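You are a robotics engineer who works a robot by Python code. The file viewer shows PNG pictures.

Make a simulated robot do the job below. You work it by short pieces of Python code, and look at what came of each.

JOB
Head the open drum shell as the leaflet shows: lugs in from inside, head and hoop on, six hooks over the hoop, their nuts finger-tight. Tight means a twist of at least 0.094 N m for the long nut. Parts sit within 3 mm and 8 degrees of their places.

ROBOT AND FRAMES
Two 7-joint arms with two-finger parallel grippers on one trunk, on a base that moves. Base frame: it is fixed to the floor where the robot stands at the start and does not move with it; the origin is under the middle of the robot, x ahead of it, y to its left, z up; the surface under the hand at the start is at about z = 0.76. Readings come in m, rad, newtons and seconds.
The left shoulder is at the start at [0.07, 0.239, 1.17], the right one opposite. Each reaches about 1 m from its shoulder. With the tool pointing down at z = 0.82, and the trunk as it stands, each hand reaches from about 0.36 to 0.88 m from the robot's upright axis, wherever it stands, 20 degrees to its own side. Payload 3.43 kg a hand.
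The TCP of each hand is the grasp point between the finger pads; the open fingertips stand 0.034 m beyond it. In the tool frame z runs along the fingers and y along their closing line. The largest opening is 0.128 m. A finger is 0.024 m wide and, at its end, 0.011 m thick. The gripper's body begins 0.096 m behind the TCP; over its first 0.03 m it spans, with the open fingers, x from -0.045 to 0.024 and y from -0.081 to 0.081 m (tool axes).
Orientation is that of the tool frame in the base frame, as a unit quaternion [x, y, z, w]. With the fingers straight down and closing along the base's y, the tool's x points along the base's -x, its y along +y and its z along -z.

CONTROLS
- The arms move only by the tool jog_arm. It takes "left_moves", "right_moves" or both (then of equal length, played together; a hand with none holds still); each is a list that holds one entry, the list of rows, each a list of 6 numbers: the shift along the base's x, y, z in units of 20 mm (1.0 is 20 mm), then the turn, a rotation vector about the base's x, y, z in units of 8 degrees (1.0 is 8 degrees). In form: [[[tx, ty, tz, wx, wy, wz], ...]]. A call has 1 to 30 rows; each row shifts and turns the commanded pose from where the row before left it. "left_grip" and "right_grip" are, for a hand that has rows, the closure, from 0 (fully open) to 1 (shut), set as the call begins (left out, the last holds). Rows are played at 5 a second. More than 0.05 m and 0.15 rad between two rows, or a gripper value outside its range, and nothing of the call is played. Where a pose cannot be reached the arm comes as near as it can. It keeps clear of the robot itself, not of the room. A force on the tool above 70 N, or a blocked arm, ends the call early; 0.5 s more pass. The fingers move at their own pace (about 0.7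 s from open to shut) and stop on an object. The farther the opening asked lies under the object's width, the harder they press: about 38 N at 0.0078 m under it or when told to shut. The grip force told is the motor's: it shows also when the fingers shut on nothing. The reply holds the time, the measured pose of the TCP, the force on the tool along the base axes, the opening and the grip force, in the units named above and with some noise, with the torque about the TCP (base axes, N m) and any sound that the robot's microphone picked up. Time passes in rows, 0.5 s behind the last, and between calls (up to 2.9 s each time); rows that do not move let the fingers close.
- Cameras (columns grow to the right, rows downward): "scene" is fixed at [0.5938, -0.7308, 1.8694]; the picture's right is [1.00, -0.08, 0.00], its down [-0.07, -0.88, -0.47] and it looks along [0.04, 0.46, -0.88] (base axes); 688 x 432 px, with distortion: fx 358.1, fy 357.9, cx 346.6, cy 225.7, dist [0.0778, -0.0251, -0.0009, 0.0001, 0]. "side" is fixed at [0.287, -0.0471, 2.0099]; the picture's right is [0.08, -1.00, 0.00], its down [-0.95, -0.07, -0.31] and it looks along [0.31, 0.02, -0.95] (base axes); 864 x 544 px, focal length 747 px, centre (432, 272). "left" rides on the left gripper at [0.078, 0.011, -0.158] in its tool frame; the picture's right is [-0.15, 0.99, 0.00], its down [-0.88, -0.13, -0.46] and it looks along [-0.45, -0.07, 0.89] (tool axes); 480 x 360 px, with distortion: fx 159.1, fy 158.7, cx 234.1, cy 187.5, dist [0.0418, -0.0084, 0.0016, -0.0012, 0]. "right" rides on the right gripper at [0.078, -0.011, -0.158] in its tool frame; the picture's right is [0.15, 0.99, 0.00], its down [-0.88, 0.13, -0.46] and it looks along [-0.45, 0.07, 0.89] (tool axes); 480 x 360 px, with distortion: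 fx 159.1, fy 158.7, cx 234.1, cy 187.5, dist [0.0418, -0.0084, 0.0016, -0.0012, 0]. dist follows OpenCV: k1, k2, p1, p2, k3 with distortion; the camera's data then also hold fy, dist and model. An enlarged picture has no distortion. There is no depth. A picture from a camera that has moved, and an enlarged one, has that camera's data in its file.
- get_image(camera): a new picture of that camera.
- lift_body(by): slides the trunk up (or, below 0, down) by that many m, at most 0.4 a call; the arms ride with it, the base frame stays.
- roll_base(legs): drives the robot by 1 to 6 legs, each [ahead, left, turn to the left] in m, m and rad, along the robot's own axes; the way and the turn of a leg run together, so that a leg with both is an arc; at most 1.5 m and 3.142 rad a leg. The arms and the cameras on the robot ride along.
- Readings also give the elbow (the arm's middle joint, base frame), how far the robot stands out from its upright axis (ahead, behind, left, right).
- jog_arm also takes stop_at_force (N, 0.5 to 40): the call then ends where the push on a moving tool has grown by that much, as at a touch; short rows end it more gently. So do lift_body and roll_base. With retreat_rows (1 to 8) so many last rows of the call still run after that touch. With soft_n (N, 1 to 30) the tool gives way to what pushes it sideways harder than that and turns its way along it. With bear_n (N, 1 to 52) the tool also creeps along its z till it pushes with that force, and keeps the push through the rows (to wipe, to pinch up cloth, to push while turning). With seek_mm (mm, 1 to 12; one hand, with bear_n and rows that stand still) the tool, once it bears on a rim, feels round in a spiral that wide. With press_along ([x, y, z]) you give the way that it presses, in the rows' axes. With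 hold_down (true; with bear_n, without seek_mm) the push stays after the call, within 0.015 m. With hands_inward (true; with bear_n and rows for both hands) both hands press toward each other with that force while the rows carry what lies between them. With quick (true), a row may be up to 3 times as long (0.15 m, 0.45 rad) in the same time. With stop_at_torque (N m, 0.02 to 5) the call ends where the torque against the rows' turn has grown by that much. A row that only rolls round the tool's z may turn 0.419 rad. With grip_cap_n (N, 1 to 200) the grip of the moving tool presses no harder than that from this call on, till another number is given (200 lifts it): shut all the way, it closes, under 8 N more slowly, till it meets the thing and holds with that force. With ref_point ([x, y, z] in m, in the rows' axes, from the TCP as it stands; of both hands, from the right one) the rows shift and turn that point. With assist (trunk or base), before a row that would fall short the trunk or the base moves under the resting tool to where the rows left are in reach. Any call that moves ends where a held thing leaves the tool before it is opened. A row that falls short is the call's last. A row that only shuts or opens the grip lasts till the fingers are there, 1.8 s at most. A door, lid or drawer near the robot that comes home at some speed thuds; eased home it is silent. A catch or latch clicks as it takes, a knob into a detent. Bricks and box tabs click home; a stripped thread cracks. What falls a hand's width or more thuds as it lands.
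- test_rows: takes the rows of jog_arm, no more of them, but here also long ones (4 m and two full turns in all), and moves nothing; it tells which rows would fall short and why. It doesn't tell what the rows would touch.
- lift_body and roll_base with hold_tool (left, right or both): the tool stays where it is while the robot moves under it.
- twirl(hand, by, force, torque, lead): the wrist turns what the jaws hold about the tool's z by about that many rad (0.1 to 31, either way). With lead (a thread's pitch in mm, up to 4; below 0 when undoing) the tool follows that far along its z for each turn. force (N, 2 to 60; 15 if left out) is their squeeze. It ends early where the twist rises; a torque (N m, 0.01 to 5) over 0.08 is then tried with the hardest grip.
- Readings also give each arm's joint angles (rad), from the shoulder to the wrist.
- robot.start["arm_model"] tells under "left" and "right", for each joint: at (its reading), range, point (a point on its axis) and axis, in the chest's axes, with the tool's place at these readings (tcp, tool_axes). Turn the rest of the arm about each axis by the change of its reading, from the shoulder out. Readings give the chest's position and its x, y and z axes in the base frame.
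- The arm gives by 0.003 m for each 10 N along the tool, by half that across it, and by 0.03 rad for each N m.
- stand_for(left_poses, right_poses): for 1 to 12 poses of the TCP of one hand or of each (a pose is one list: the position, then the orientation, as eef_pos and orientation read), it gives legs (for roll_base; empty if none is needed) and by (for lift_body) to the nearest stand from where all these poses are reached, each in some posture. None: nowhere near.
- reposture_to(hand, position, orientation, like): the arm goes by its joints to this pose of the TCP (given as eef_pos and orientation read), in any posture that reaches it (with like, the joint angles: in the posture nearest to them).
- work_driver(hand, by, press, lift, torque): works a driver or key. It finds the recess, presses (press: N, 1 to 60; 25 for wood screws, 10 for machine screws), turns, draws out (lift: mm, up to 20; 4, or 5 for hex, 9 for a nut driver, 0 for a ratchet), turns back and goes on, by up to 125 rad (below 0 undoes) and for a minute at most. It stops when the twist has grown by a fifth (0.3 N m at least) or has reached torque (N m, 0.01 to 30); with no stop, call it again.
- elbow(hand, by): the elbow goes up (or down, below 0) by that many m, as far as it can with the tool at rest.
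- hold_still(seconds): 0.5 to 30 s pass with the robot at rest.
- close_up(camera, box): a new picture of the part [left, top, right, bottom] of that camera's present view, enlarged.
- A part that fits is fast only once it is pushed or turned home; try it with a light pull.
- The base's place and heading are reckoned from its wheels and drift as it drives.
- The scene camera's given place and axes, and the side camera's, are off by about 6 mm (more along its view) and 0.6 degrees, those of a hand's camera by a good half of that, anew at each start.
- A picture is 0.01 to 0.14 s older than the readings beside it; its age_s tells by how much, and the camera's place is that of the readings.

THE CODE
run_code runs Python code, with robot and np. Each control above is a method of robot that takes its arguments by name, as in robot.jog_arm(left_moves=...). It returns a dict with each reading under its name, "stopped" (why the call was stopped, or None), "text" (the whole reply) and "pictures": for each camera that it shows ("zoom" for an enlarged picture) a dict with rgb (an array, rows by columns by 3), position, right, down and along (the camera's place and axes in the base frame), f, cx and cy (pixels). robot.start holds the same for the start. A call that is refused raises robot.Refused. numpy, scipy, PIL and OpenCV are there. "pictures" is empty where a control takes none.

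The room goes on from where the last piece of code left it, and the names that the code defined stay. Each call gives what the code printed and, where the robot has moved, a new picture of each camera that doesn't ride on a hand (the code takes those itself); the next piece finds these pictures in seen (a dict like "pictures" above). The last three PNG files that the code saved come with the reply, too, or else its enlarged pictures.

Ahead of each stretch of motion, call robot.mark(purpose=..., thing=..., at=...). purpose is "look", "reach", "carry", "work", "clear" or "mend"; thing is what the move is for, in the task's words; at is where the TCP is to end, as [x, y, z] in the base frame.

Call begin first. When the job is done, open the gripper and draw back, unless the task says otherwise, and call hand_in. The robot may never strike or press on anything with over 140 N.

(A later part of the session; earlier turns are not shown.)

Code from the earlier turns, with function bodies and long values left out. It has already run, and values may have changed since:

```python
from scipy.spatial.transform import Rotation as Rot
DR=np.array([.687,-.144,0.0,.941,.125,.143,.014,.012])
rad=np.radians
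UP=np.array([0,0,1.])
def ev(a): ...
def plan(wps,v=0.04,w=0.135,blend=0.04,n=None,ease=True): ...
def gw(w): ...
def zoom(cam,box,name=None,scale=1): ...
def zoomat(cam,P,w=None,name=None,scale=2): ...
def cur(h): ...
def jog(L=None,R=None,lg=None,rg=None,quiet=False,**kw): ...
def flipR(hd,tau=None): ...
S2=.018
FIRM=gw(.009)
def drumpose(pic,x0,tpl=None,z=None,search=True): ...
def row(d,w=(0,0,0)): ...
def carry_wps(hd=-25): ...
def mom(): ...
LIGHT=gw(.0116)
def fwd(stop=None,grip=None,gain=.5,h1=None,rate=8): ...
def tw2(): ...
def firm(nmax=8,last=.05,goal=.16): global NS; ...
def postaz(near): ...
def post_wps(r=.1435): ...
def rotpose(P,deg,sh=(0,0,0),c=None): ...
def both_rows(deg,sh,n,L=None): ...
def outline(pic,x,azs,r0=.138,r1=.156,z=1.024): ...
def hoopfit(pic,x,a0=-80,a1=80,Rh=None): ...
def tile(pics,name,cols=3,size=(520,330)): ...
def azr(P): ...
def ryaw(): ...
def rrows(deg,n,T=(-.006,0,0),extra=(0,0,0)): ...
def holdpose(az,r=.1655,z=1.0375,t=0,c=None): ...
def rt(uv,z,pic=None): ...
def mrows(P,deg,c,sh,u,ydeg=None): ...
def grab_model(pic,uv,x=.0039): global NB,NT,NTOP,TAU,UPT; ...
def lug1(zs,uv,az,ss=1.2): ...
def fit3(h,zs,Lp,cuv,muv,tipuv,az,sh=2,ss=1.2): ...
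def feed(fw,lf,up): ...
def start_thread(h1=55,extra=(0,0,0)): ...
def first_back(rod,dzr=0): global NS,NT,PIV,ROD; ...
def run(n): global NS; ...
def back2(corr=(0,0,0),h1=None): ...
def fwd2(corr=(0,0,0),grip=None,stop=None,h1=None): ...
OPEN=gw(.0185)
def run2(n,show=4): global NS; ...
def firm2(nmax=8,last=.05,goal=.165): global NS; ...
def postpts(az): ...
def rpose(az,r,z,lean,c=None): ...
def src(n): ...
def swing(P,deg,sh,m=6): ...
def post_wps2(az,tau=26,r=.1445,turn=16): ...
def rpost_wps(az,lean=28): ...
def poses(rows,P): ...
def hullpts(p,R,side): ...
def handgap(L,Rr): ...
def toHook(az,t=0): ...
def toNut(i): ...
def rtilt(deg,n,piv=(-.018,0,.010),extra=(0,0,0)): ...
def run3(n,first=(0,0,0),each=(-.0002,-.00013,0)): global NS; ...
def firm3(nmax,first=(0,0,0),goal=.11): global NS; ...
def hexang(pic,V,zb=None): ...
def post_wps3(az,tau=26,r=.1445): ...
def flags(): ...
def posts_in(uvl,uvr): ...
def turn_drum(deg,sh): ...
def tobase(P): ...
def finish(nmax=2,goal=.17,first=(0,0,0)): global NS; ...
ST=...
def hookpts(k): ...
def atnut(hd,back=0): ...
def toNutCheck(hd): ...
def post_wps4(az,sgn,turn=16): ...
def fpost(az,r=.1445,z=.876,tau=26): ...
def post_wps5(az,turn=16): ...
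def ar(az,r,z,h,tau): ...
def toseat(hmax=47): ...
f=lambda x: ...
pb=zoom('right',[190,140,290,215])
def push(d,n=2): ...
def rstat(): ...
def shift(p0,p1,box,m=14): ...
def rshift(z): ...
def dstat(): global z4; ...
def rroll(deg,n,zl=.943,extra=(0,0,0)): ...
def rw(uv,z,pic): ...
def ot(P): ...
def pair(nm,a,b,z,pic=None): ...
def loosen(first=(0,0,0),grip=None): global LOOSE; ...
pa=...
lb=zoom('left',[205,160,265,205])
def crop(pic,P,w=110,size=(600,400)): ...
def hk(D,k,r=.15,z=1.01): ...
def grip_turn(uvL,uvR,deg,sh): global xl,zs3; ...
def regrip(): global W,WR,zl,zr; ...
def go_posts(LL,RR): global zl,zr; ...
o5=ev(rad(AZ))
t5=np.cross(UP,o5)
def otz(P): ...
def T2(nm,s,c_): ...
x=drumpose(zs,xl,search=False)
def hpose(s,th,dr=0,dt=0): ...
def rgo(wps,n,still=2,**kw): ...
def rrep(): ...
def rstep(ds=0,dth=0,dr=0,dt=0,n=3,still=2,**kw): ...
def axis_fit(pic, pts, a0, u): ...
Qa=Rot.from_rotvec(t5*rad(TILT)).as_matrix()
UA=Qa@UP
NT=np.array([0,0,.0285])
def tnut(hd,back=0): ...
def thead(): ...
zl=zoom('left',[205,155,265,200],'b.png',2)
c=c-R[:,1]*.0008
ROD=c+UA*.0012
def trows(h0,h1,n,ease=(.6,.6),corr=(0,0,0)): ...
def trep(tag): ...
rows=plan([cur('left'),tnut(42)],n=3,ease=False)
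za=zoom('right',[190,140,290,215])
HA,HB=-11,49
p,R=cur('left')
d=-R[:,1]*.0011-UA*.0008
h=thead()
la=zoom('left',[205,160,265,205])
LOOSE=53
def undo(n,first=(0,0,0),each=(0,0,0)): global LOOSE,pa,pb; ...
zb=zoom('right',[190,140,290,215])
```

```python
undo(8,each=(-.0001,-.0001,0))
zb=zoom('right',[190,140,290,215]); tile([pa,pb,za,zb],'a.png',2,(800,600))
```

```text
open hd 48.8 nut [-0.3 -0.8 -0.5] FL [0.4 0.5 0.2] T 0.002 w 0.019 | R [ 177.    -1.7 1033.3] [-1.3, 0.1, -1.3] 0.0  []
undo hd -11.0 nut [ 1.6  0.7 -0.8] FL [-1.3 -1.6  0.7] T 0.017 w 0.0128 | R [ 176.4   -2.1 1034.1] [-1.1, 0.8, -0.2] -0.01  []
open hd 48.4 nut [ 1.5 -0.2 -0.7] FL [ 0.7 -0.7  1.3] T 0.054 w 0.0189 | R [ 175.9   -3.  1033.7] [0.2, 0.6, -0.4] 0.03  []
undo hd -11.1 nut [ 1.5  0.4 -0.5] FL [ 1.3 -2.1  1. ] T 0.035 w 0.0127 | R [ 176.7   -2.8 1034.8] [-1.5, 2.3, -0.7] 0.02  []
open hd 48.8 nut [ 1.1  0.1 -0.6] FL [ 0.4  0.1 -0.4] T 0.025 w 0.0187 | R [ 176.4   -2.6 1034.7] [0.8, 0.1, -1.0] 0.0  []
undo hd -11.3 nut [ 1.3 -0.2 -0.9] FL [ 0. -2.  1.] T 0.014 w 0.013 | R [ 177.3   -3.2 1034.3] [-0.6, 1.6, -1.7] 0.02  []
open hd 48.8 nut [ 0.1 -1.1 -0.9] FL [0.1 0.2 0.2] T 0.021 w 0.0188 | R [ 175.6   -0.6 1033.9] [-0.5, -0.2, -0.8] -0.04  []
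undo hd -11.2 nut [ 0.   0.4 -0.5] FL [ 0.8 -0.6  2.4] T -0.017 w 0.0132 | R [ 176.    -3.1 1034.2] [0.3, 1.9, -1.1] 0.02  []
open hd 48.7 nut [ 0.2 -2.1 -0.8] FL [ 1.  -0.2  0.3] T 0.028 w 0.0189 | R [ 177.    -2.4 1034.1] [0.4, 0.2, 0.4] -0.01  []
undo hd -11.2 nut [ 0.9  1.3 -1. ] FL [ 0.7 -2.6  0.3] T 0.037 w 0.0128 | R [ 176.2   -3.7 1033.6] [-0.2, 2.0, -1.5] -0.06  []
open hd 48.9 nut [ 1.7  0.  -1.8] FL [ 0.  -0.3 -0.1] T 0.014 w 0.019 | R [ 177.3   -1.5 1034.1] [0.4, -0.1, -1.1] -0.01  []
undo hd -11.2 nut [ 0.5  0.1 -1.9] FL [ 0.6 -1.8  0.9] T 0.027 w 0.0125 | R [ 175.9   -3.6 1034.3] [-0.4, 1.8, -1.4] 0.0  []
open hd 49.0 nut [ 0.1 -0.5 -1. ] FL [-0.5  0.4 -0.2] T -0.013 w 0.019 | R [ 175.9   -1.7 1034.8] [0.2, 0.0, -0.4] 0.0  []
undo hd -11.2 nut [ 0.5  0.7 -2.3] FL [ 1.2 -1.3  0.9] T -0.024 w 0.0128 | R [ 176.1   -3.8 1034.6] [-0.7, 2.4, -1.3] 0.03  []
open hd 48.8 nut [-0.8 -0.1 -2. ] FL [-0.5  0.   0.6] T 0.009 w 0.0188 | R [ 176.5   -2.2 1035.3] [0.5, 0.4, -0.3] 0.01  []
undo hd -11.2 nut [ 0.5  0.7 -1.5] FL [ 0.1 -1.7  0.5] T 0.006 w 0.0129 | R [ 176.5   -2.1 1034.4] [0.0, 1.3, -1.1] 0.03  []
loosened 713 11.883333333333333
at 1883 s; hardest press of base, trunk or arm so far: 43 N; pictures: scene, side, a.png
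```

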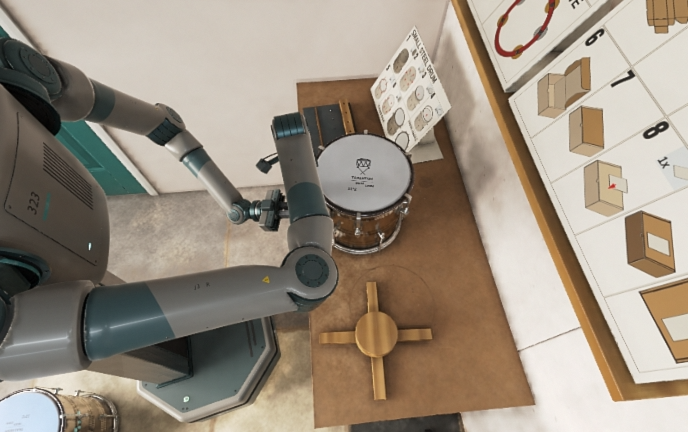

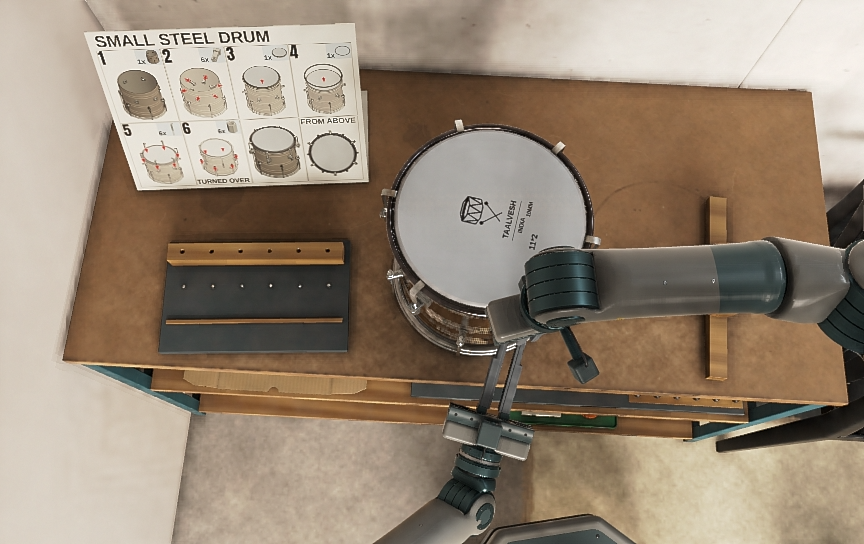

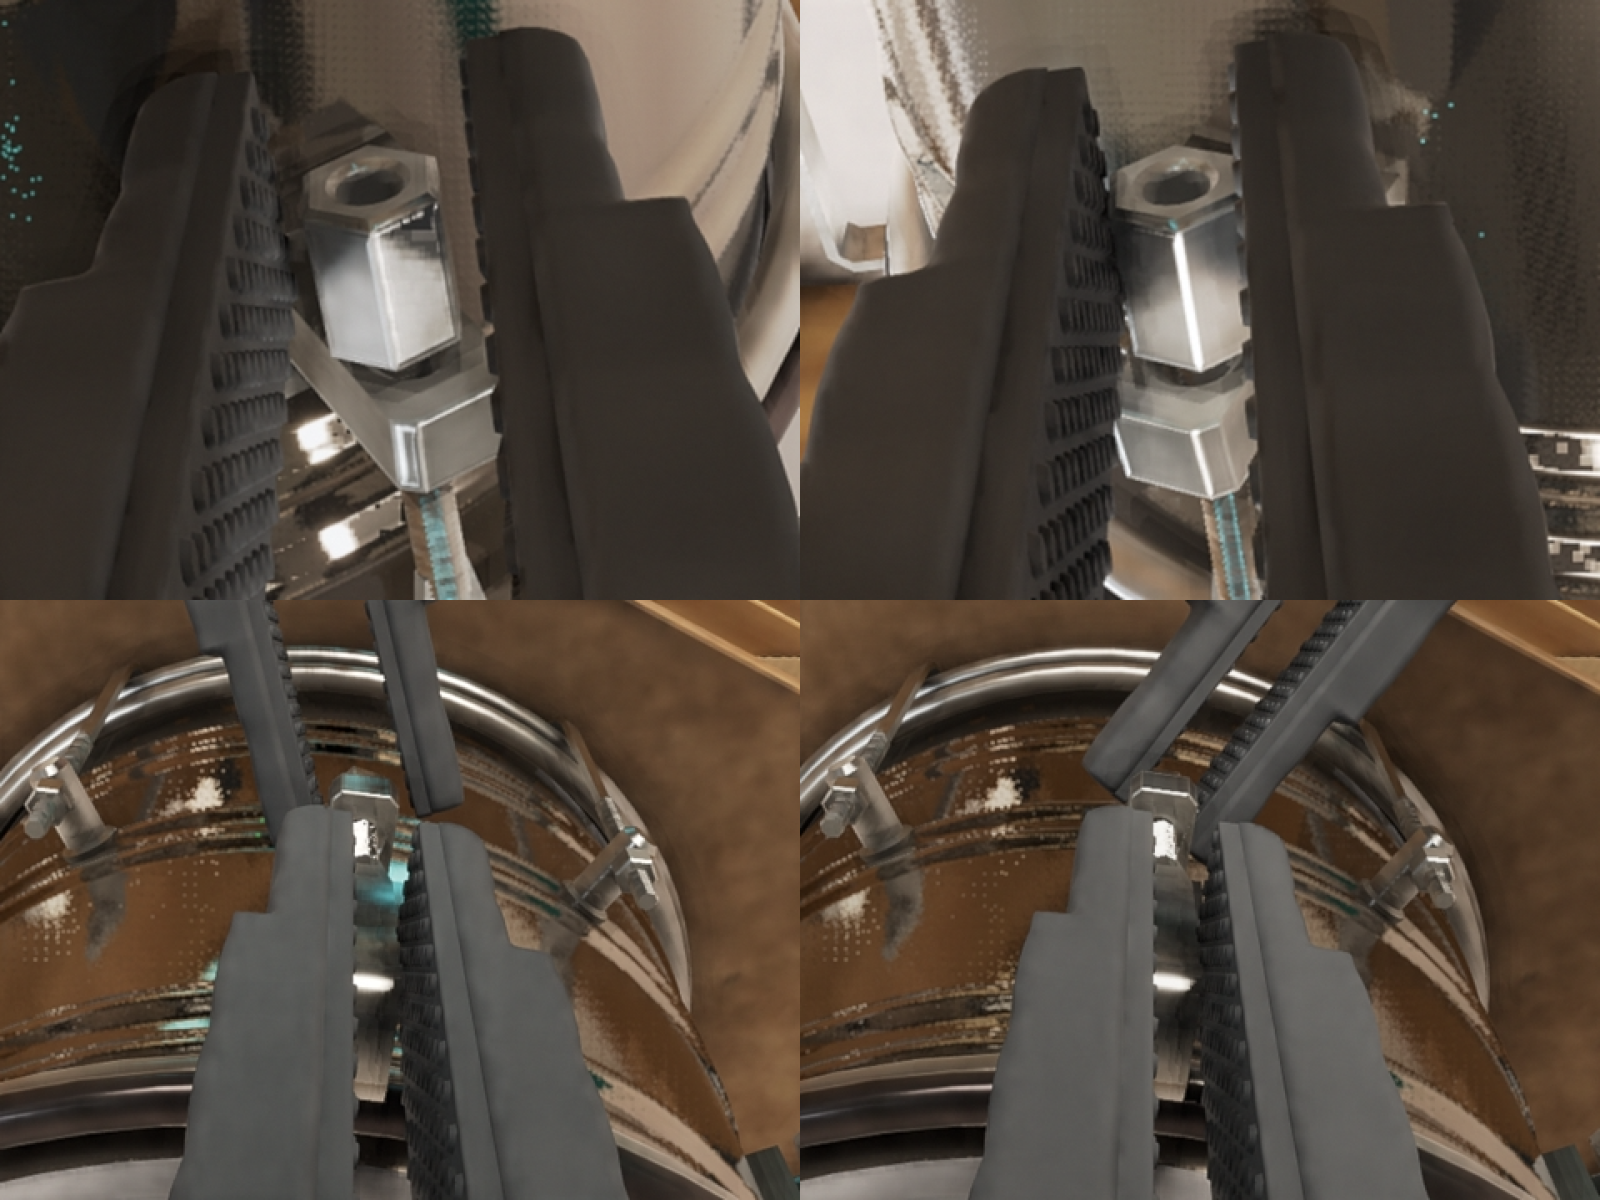

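```python
robot.mark(purpose='mend',thing='hook 2',at=hpose(.029,-1.5)[0].tolist())
def trylift(ds=.003):
    p,R=cur('right'); rows=np.r_[np.zeros((1,6)),np.tile(row(UA*ds/4),(4,1)),np.zeros((2,6))]
    jog(np.zeros((7,6)),rows,lg=gw(.0195),stop_at_force=5,quiet=True); rrep(); print('  L',ST['left_ft_force'])
trylift(.003)
z1=zoom('right',[190,140,290,215]); l1=zoom('left',[205,160,265,205])
tile([zb,z1,pb,l1],'a.png',2,(800,600))
```

```text
tilt 3.2 roll 0.3 yaw -0.2 s 28.1 dr 2.3 dt 0.1 tcp [ 176.5   -3.9 1036.1] F out,t,z [-0.7  0.2 -1.9] [-0.04, -0.04, 0.02] w 0.0092 (None, [])
  L [0.0, 0.1, 0.3]
at 1886 s; hardest press of base, trunk or arm so far: 43 N; pictures: scene, side, a.png
```

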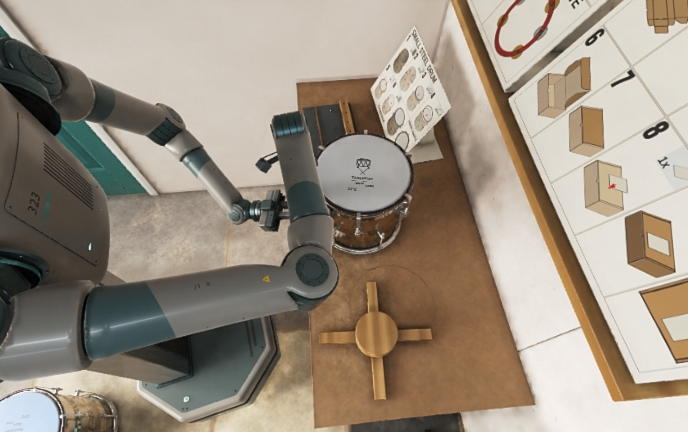

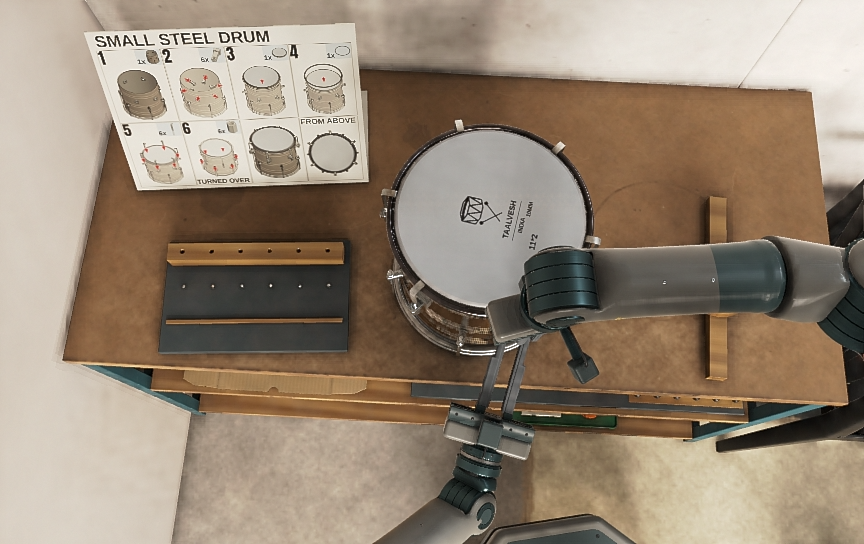

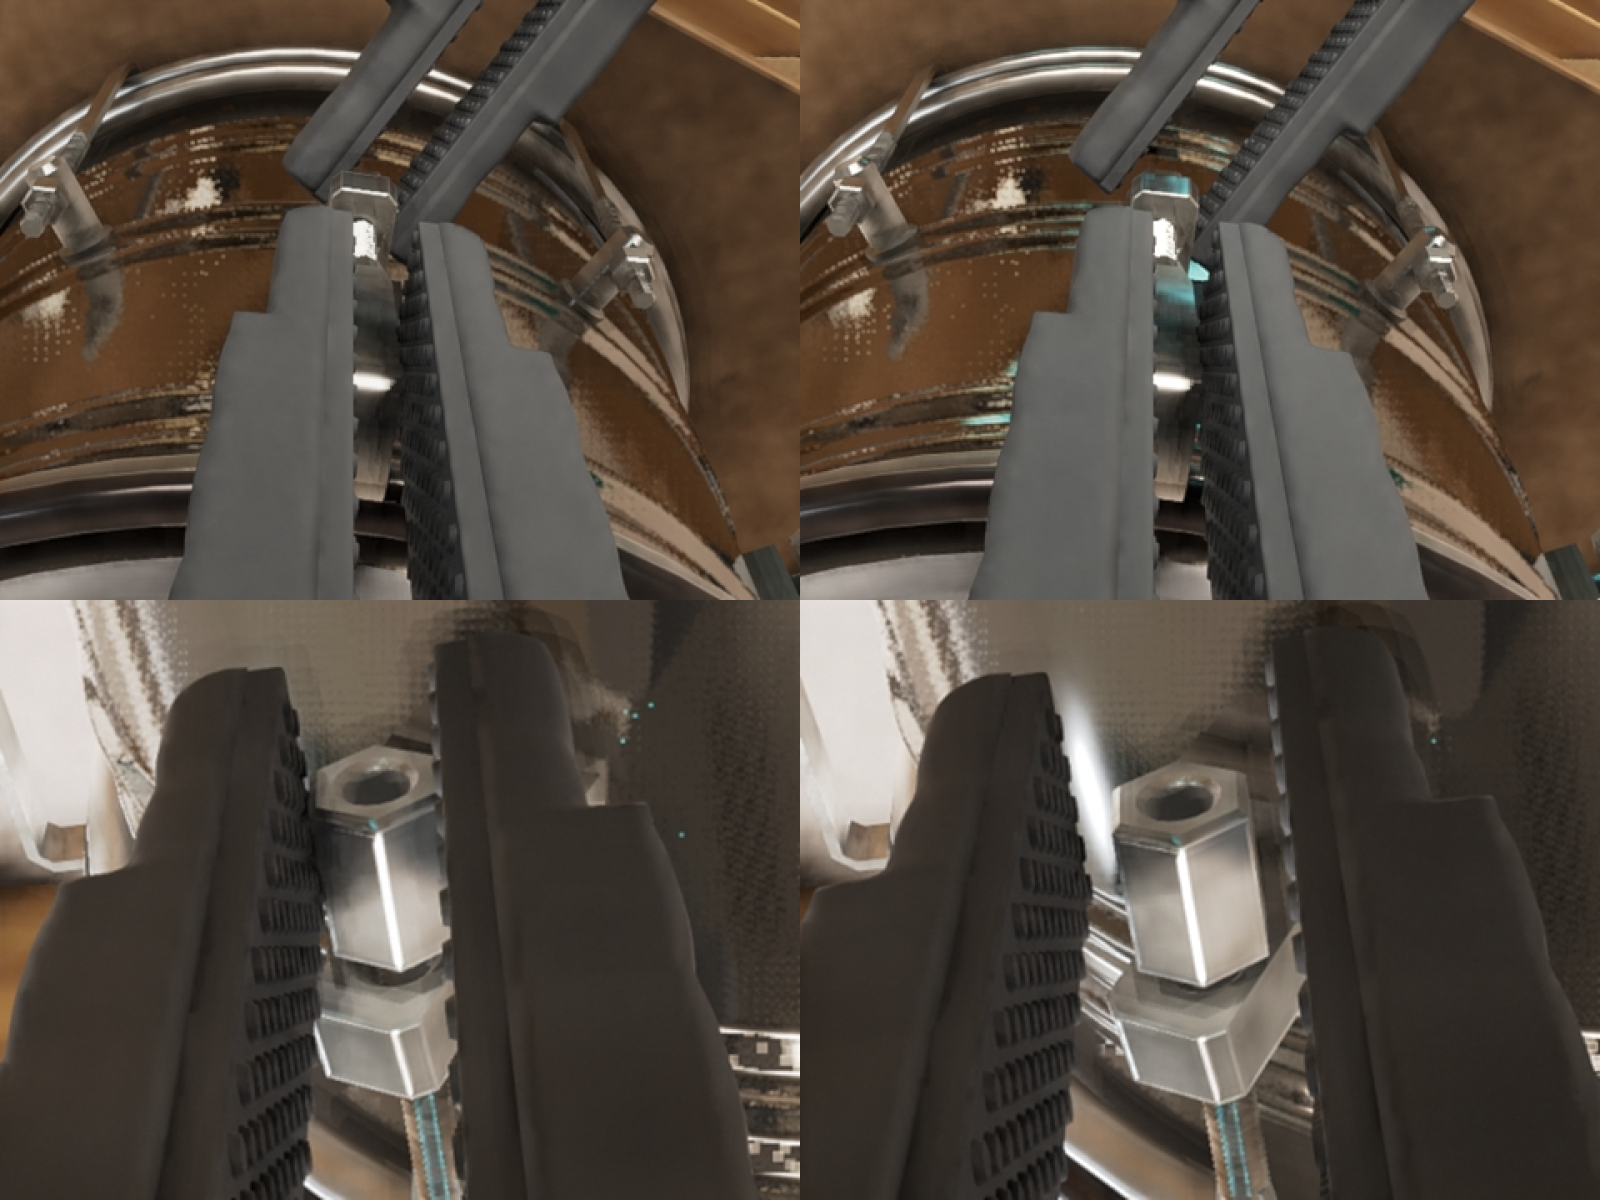

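```python
rstep(ds=.0012,n=2,still=2,stop_at_force=3.5)
rstep(ds=.0004,dth=-3,dr=-.0002,n=6,still=0,stop_at_force=3.5); print(ST['left_ft_force'])
z2=zoom('right',[190,140,290,215]); l2=zoom('left',[205,160,265,205])
tile([z1,z2,l1,l2],'a.png',2,(800,600))
```

```text
tilt 3.4 roll 0.2 yaw -0.1 s 28.5 dr 2.3 dt 2.1 tcp [ 176.7   -1.7 1036.5] F out,t,z [-1.2 -0.5 -4.6] [0.06, -0.07, 0.01] w 0.0092 ("stopped in row 4 (right hand): the force on the tool changed by as much as was asked; the commanded pose now lies on the row's line, as far along as the tool got", [])
tilt 0.8 roll 0.1 yaw -0.2 s 29.7 dr 3.0 dt 1.1 tcp [ 173.2   -2.7 1038.3] F out,t,z [ 1.5 -0.2 -1.2] [0.09, -0.23, -0.02] w 0.0092 (None, [])
[-0.2, 0.2, -0.5]
at 1889 s; hardest press of base, trunk or arm so far: 43 N; pictures: scene, side, a.png
```

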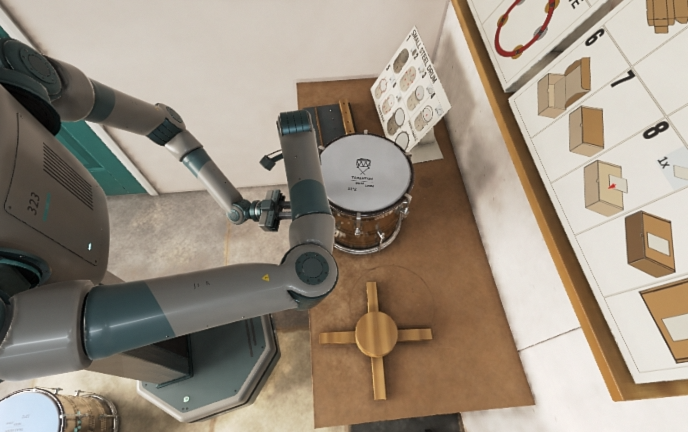

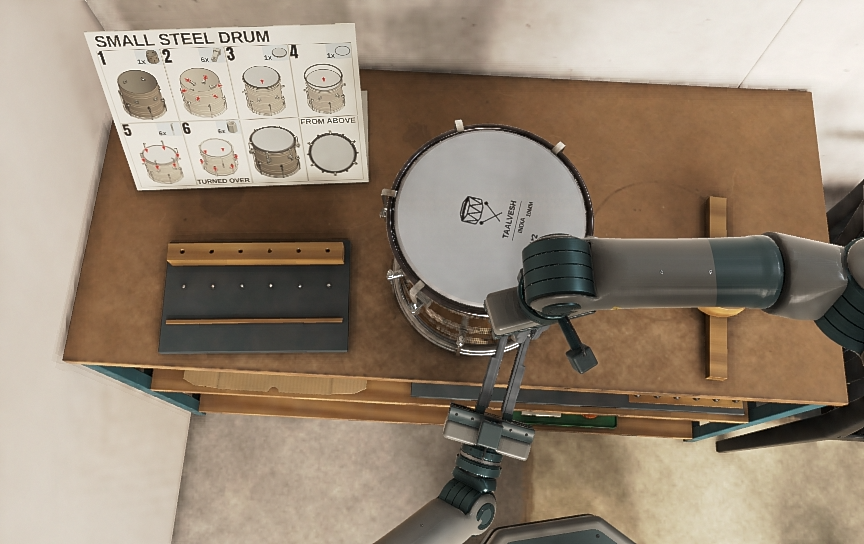

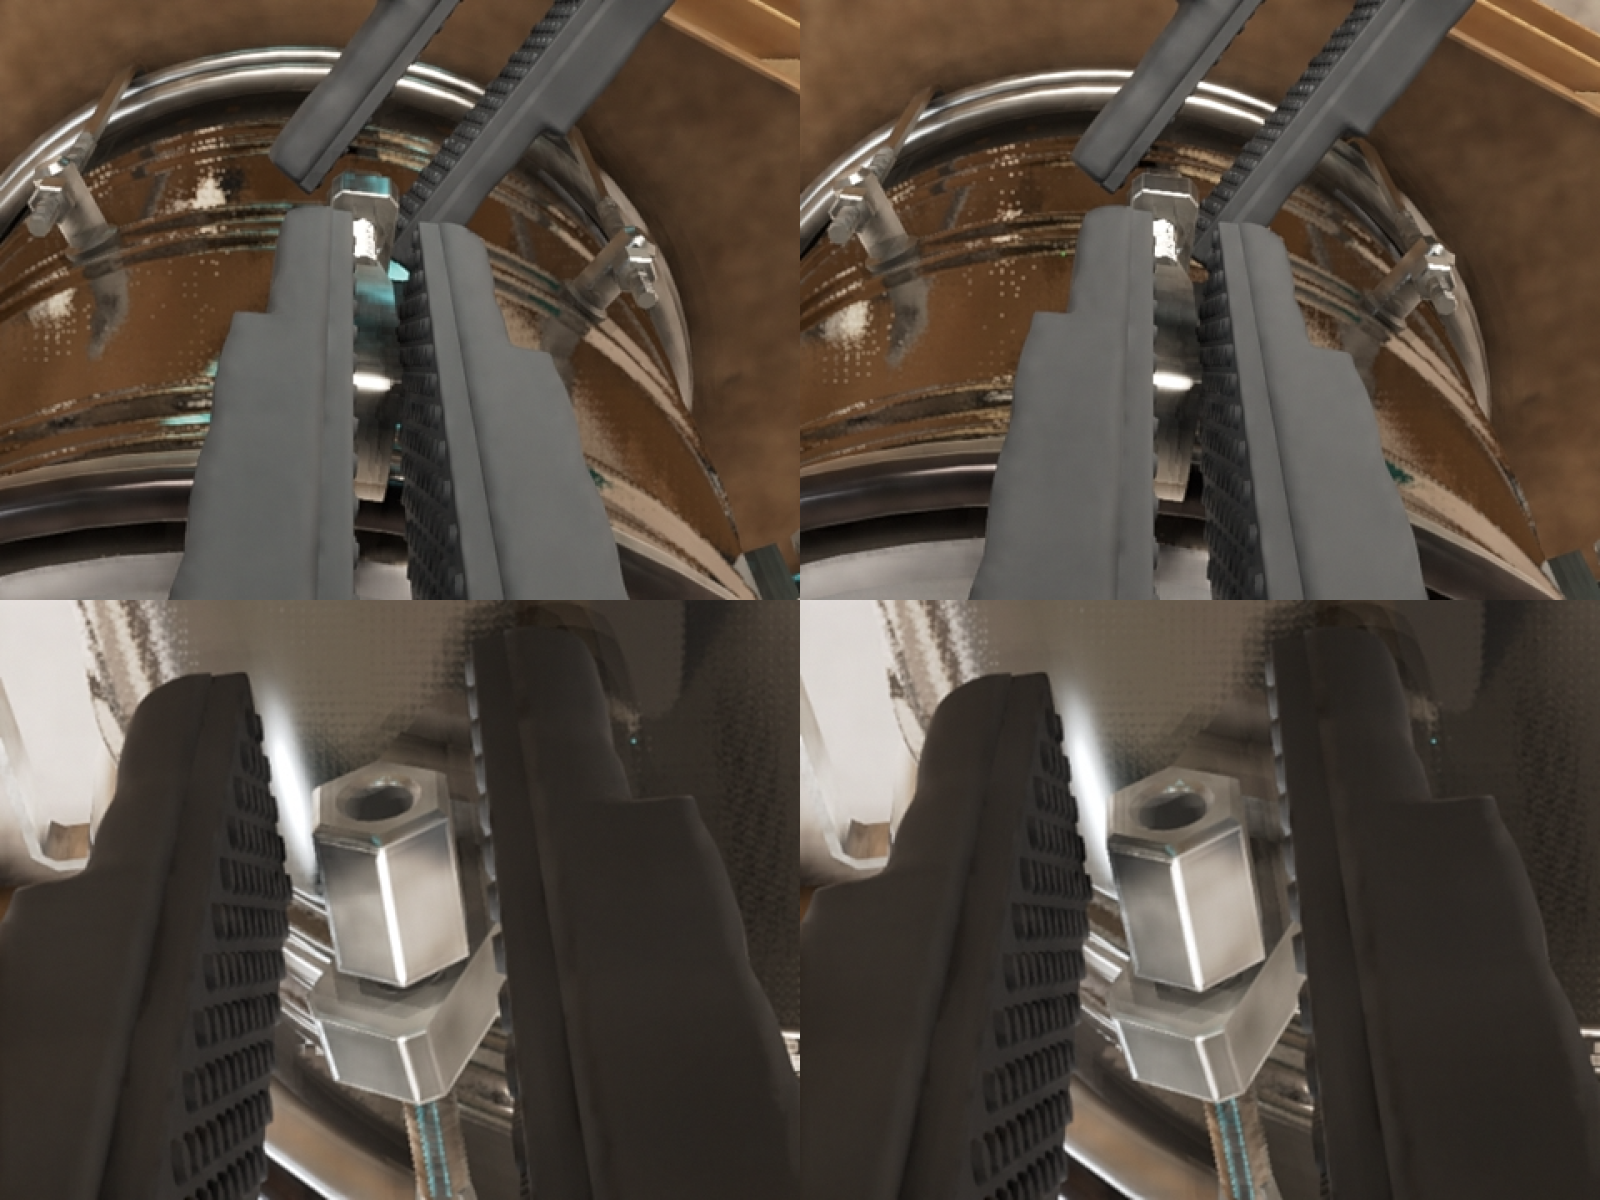

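```python
rstep(ds=.0005,dth=-2,dr=-.0006,n=5,still=2,stop_at_force=3.5); print(ST['left_ft_force'])
z3=zoom('right',[190,140,290,215]); l3=zoom('left',[205,160,265,205])
zs=zoomat('side',np.r_[DR[:2],1.02],w=250); x1=drumpose(zs,x,search=False)
tile([z2,z3,l2,l3],'a.png',2,(800,600))
```

```text
tilt -0.4 roll 0.2 yaw -0.1 s 29.2 dr 2.9 dt 1.2 tcp [ 171.1   -2.6 1038.1] F out,t,z [ 0.8  2.4 -0.3] [0.0, -0.06, -0.02] w 0.0092 ("stopped in row 4 (right hand): the force on the tool changed by as much as was asked; the commanded pose now lies on the row's line, as far along as the tool got", [])
[-0.1, -0.3, -0.1]
drum [ 0.7006 -0.1076] deg -640.60 corr 0.99
at 1890 s; hardest press of base, trunk or arm so far: 43 N; pictures: scene, side, a.png
```

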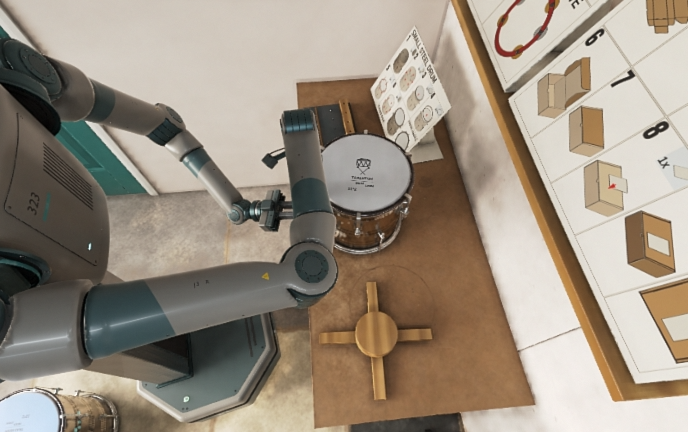

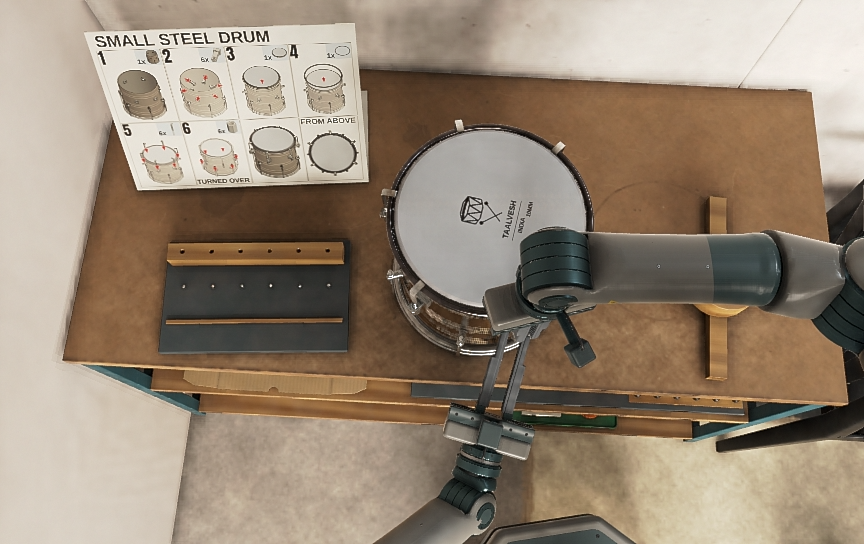

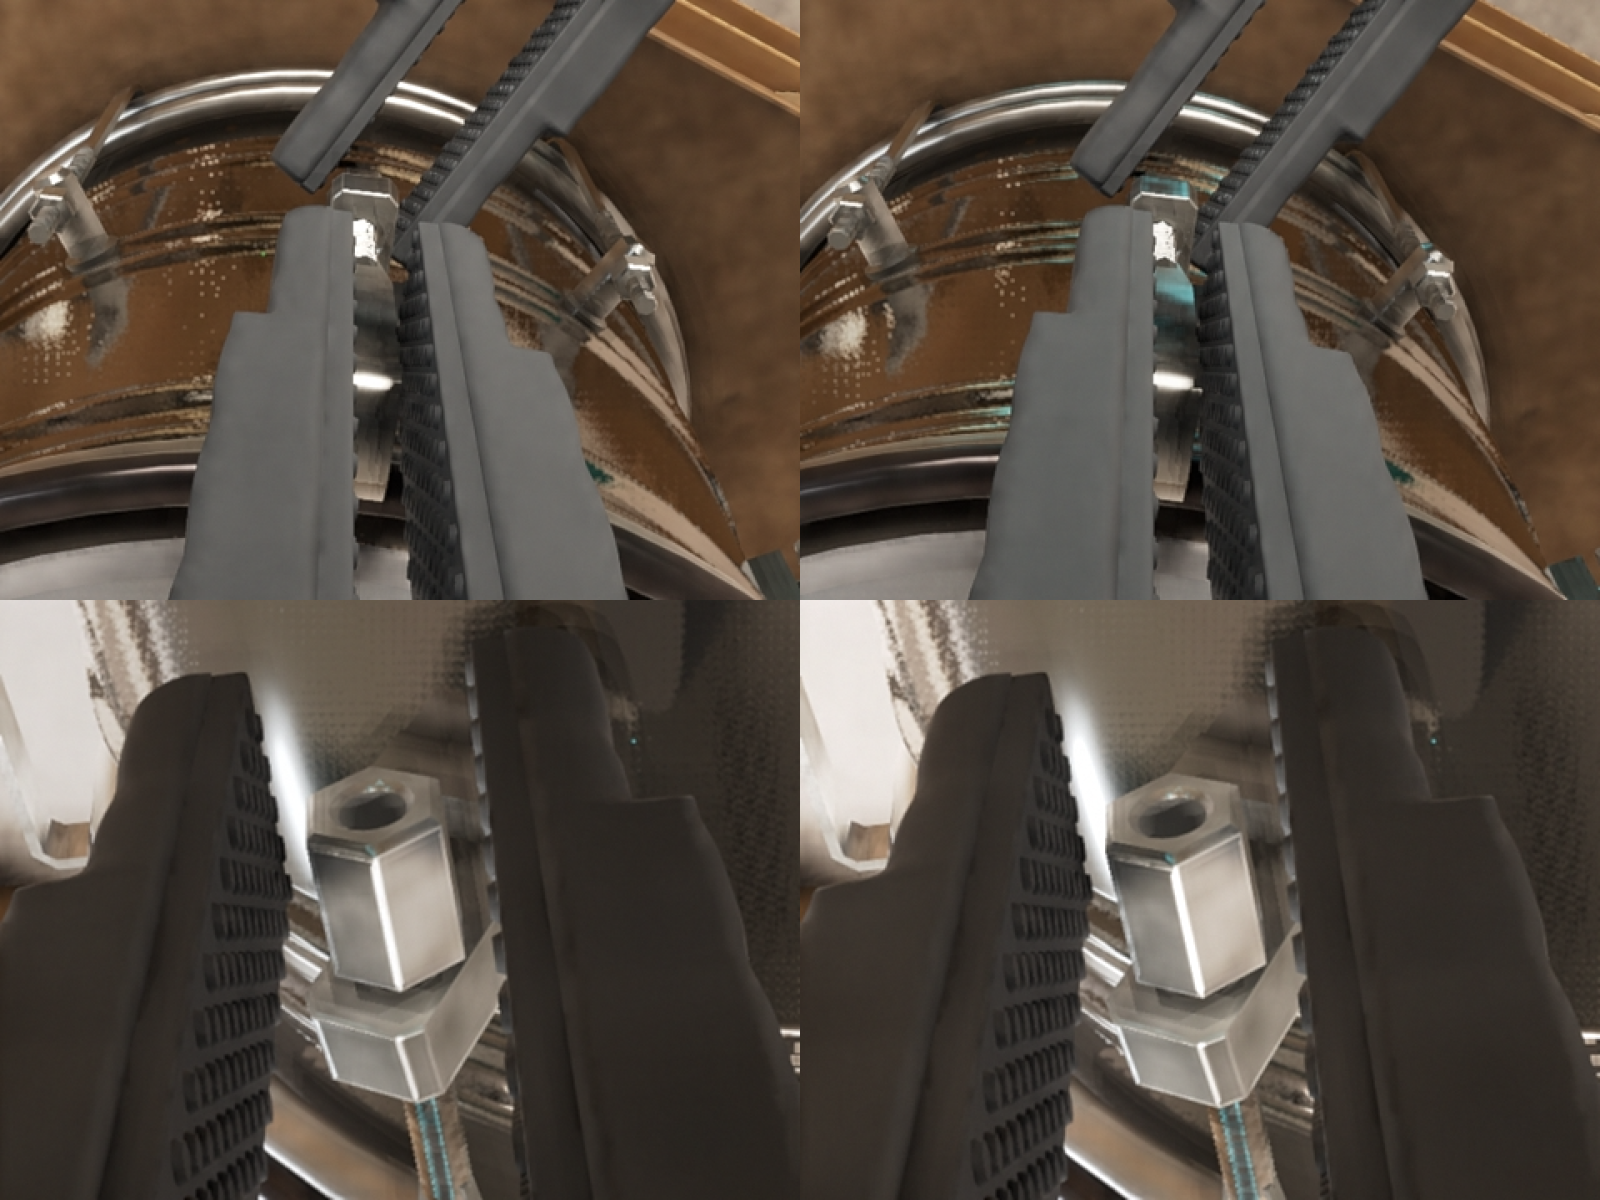

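```python
rstep(ds=.0002,dth=-2.3,dr=-.0004,dt=.0003,n=5,still=2,stop_at_force=4); print(ST['left_ft_force'])
z4=zoom('right',[190,140,290,215]); l4=zoom('left',[205,160,265,205])
zs=zoomat('side',np.r_[DR[:2],1.02],w=250); x1=drumpose(zs,x,search=False)
tile([z3,z4,l3,l4],'a.png',2,(800,600))
```

```text
tilt -2.5 roll 0.2 yaw -0.1 s 29.1 dr 5.8 dt 1.2 tcp [ 170.5   -2.7 1038.4] F out,t,z [ 0.2  0.7 -0.6] [-0.03, -0.03, -0.05] w 0.0092 ("stopped in row 5 (right hand): the force on the tool changed by as much as was asked; the commanded pose now lies on the row's line, as far along as the tool got", [])
[0.7, -0.6, 0.7]
drum [ 0.7007 -0.1076] deg -640.61 corr 0.99
at 1891 s; hardest press of base, trunk or arm so far: 43 N; pictures: scene, side, a.png
```

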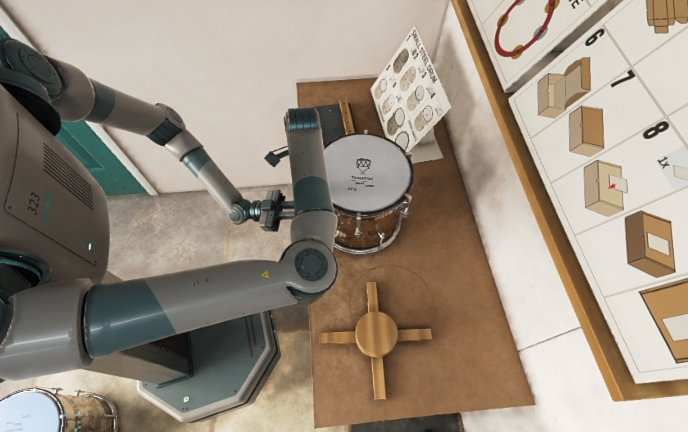

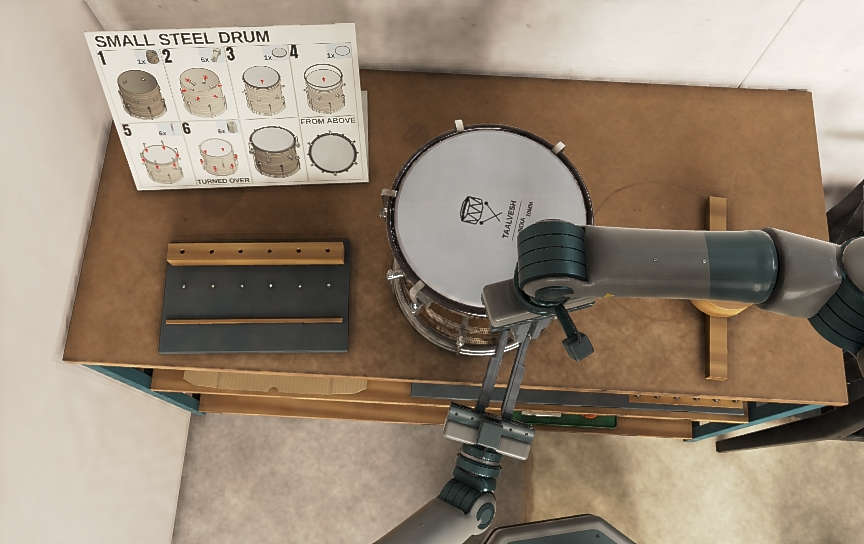

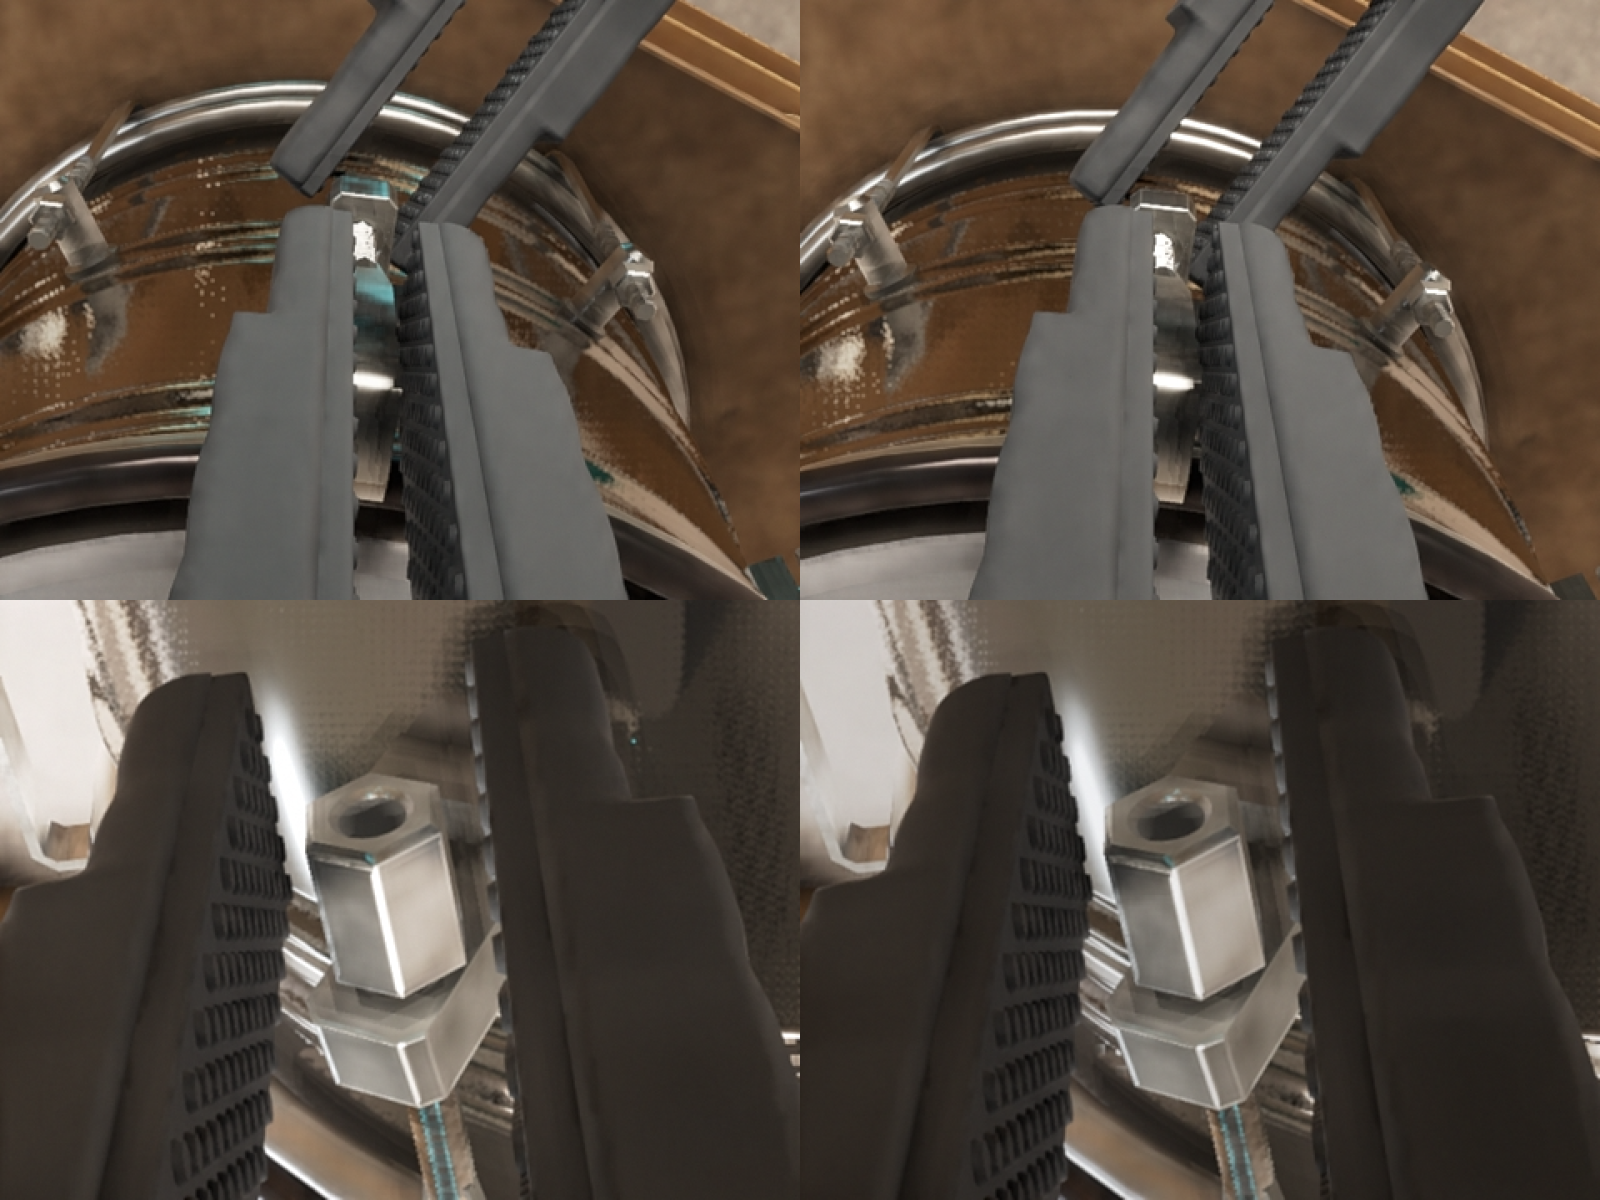

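```python
TILT=2.6; Qa=Rot.from_rotvec(t5*rad(TILT)).as_matrix(); UA=Qa@UP; TAUN=14
ROD=ROD+np.array([.0005,.0002,.0002])+o5*.0014
def tnut(hd,back=0): R=Qa@flipR(rad(hd),rad(TAUN)); return ROD-R@NT-Qa@ev(rad(hd))*back,R
def trows(h0,h1,n,ease=(.6,.6),corr=(0,0,0),R=None):
    R=cur('left')[1] if R is None else R; u=np.ones(n); u[0],u[-1]=ease; u/=u.sum(); sc=np.r_[0,np.cumsum(u)]*(h1-h0)
    w=np.r_[0,np.diff(sc)]/.2*np.pi/180; wf=np.zeros(n+1)
    for i in range(1,n+1): wf[i]=wf[i-1]+(w[i]-wf[i-1])*.55
    back=.255*S2/2*wf**2; back[-1]=0; v0=-(R@NT); P=[]
    for i,(s,b) in enumerate(zip(sc,back)):
        Q=Rot.from_rotvec(UA*rad(s)).as_matrix(); P.append(Q@v0-Qa@ev(rad(h0+s))*b+np.array(corr)*min(1,i/(n*.6)))
    return np.c_[np.diff(P,axis=0)/.02,np.outer(np.diff(sc)/8,UA)]
T0=tnut(HA); print((T0[0]-cur('left')[0]).round(4),Rot.from_matrix(T0[1]@cur('left')[1].T).as_rotvec(degrees=True).round(1))
robot.mark(purpose='mend',thing='nut of hook 2',at=T0[0].tolist())
jog(np.r_[plan([cur('left'),T0],n=1,ease=False),trows(HA,HB,8,R=T0[1])],lg=OPEN,quiet=True); trep('open'); pa=zoom('left',[205,160,265,205])
if np.linalg.norm(ST['left_ft_force'])<4:
    jog(np.r_[np.zeros((1,6)),trows(HB,HA,8,corr=-UA*.00013)],lg=gw(.0105),quiet=True); trep('undo'); LOOSE+=60; pb=zoom('left',[205,160,265,205])
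tile([pa,pb],'a.png',2,(800,600)); print(LOOSE)
```

```text
[-0.0015  0.0006  0.0024] [-1.7  0.2  0.2]
open hd 48.8 nut [-1.2  1.1  2. ] FL [ 0.5 -0.4 -0.3] T 0.019 w 0.0187 | R [ 170.    -3.7 1037.6] [-2.3, 1.1, -0.4] 0.05  []
undo hd -11.1 nut [-0.2  1.4  0.8] FL [ 2.2 -1.2  1.7] T 0.000 w 0.0125 | R [ 170.    -3.7 1037.7] [-1.0, 0.0, 1.1] -0.02  []
773
at 1897 s; hardest press of base, trunk or arm so far: 43 N; pictures: scene, side, a.png
```

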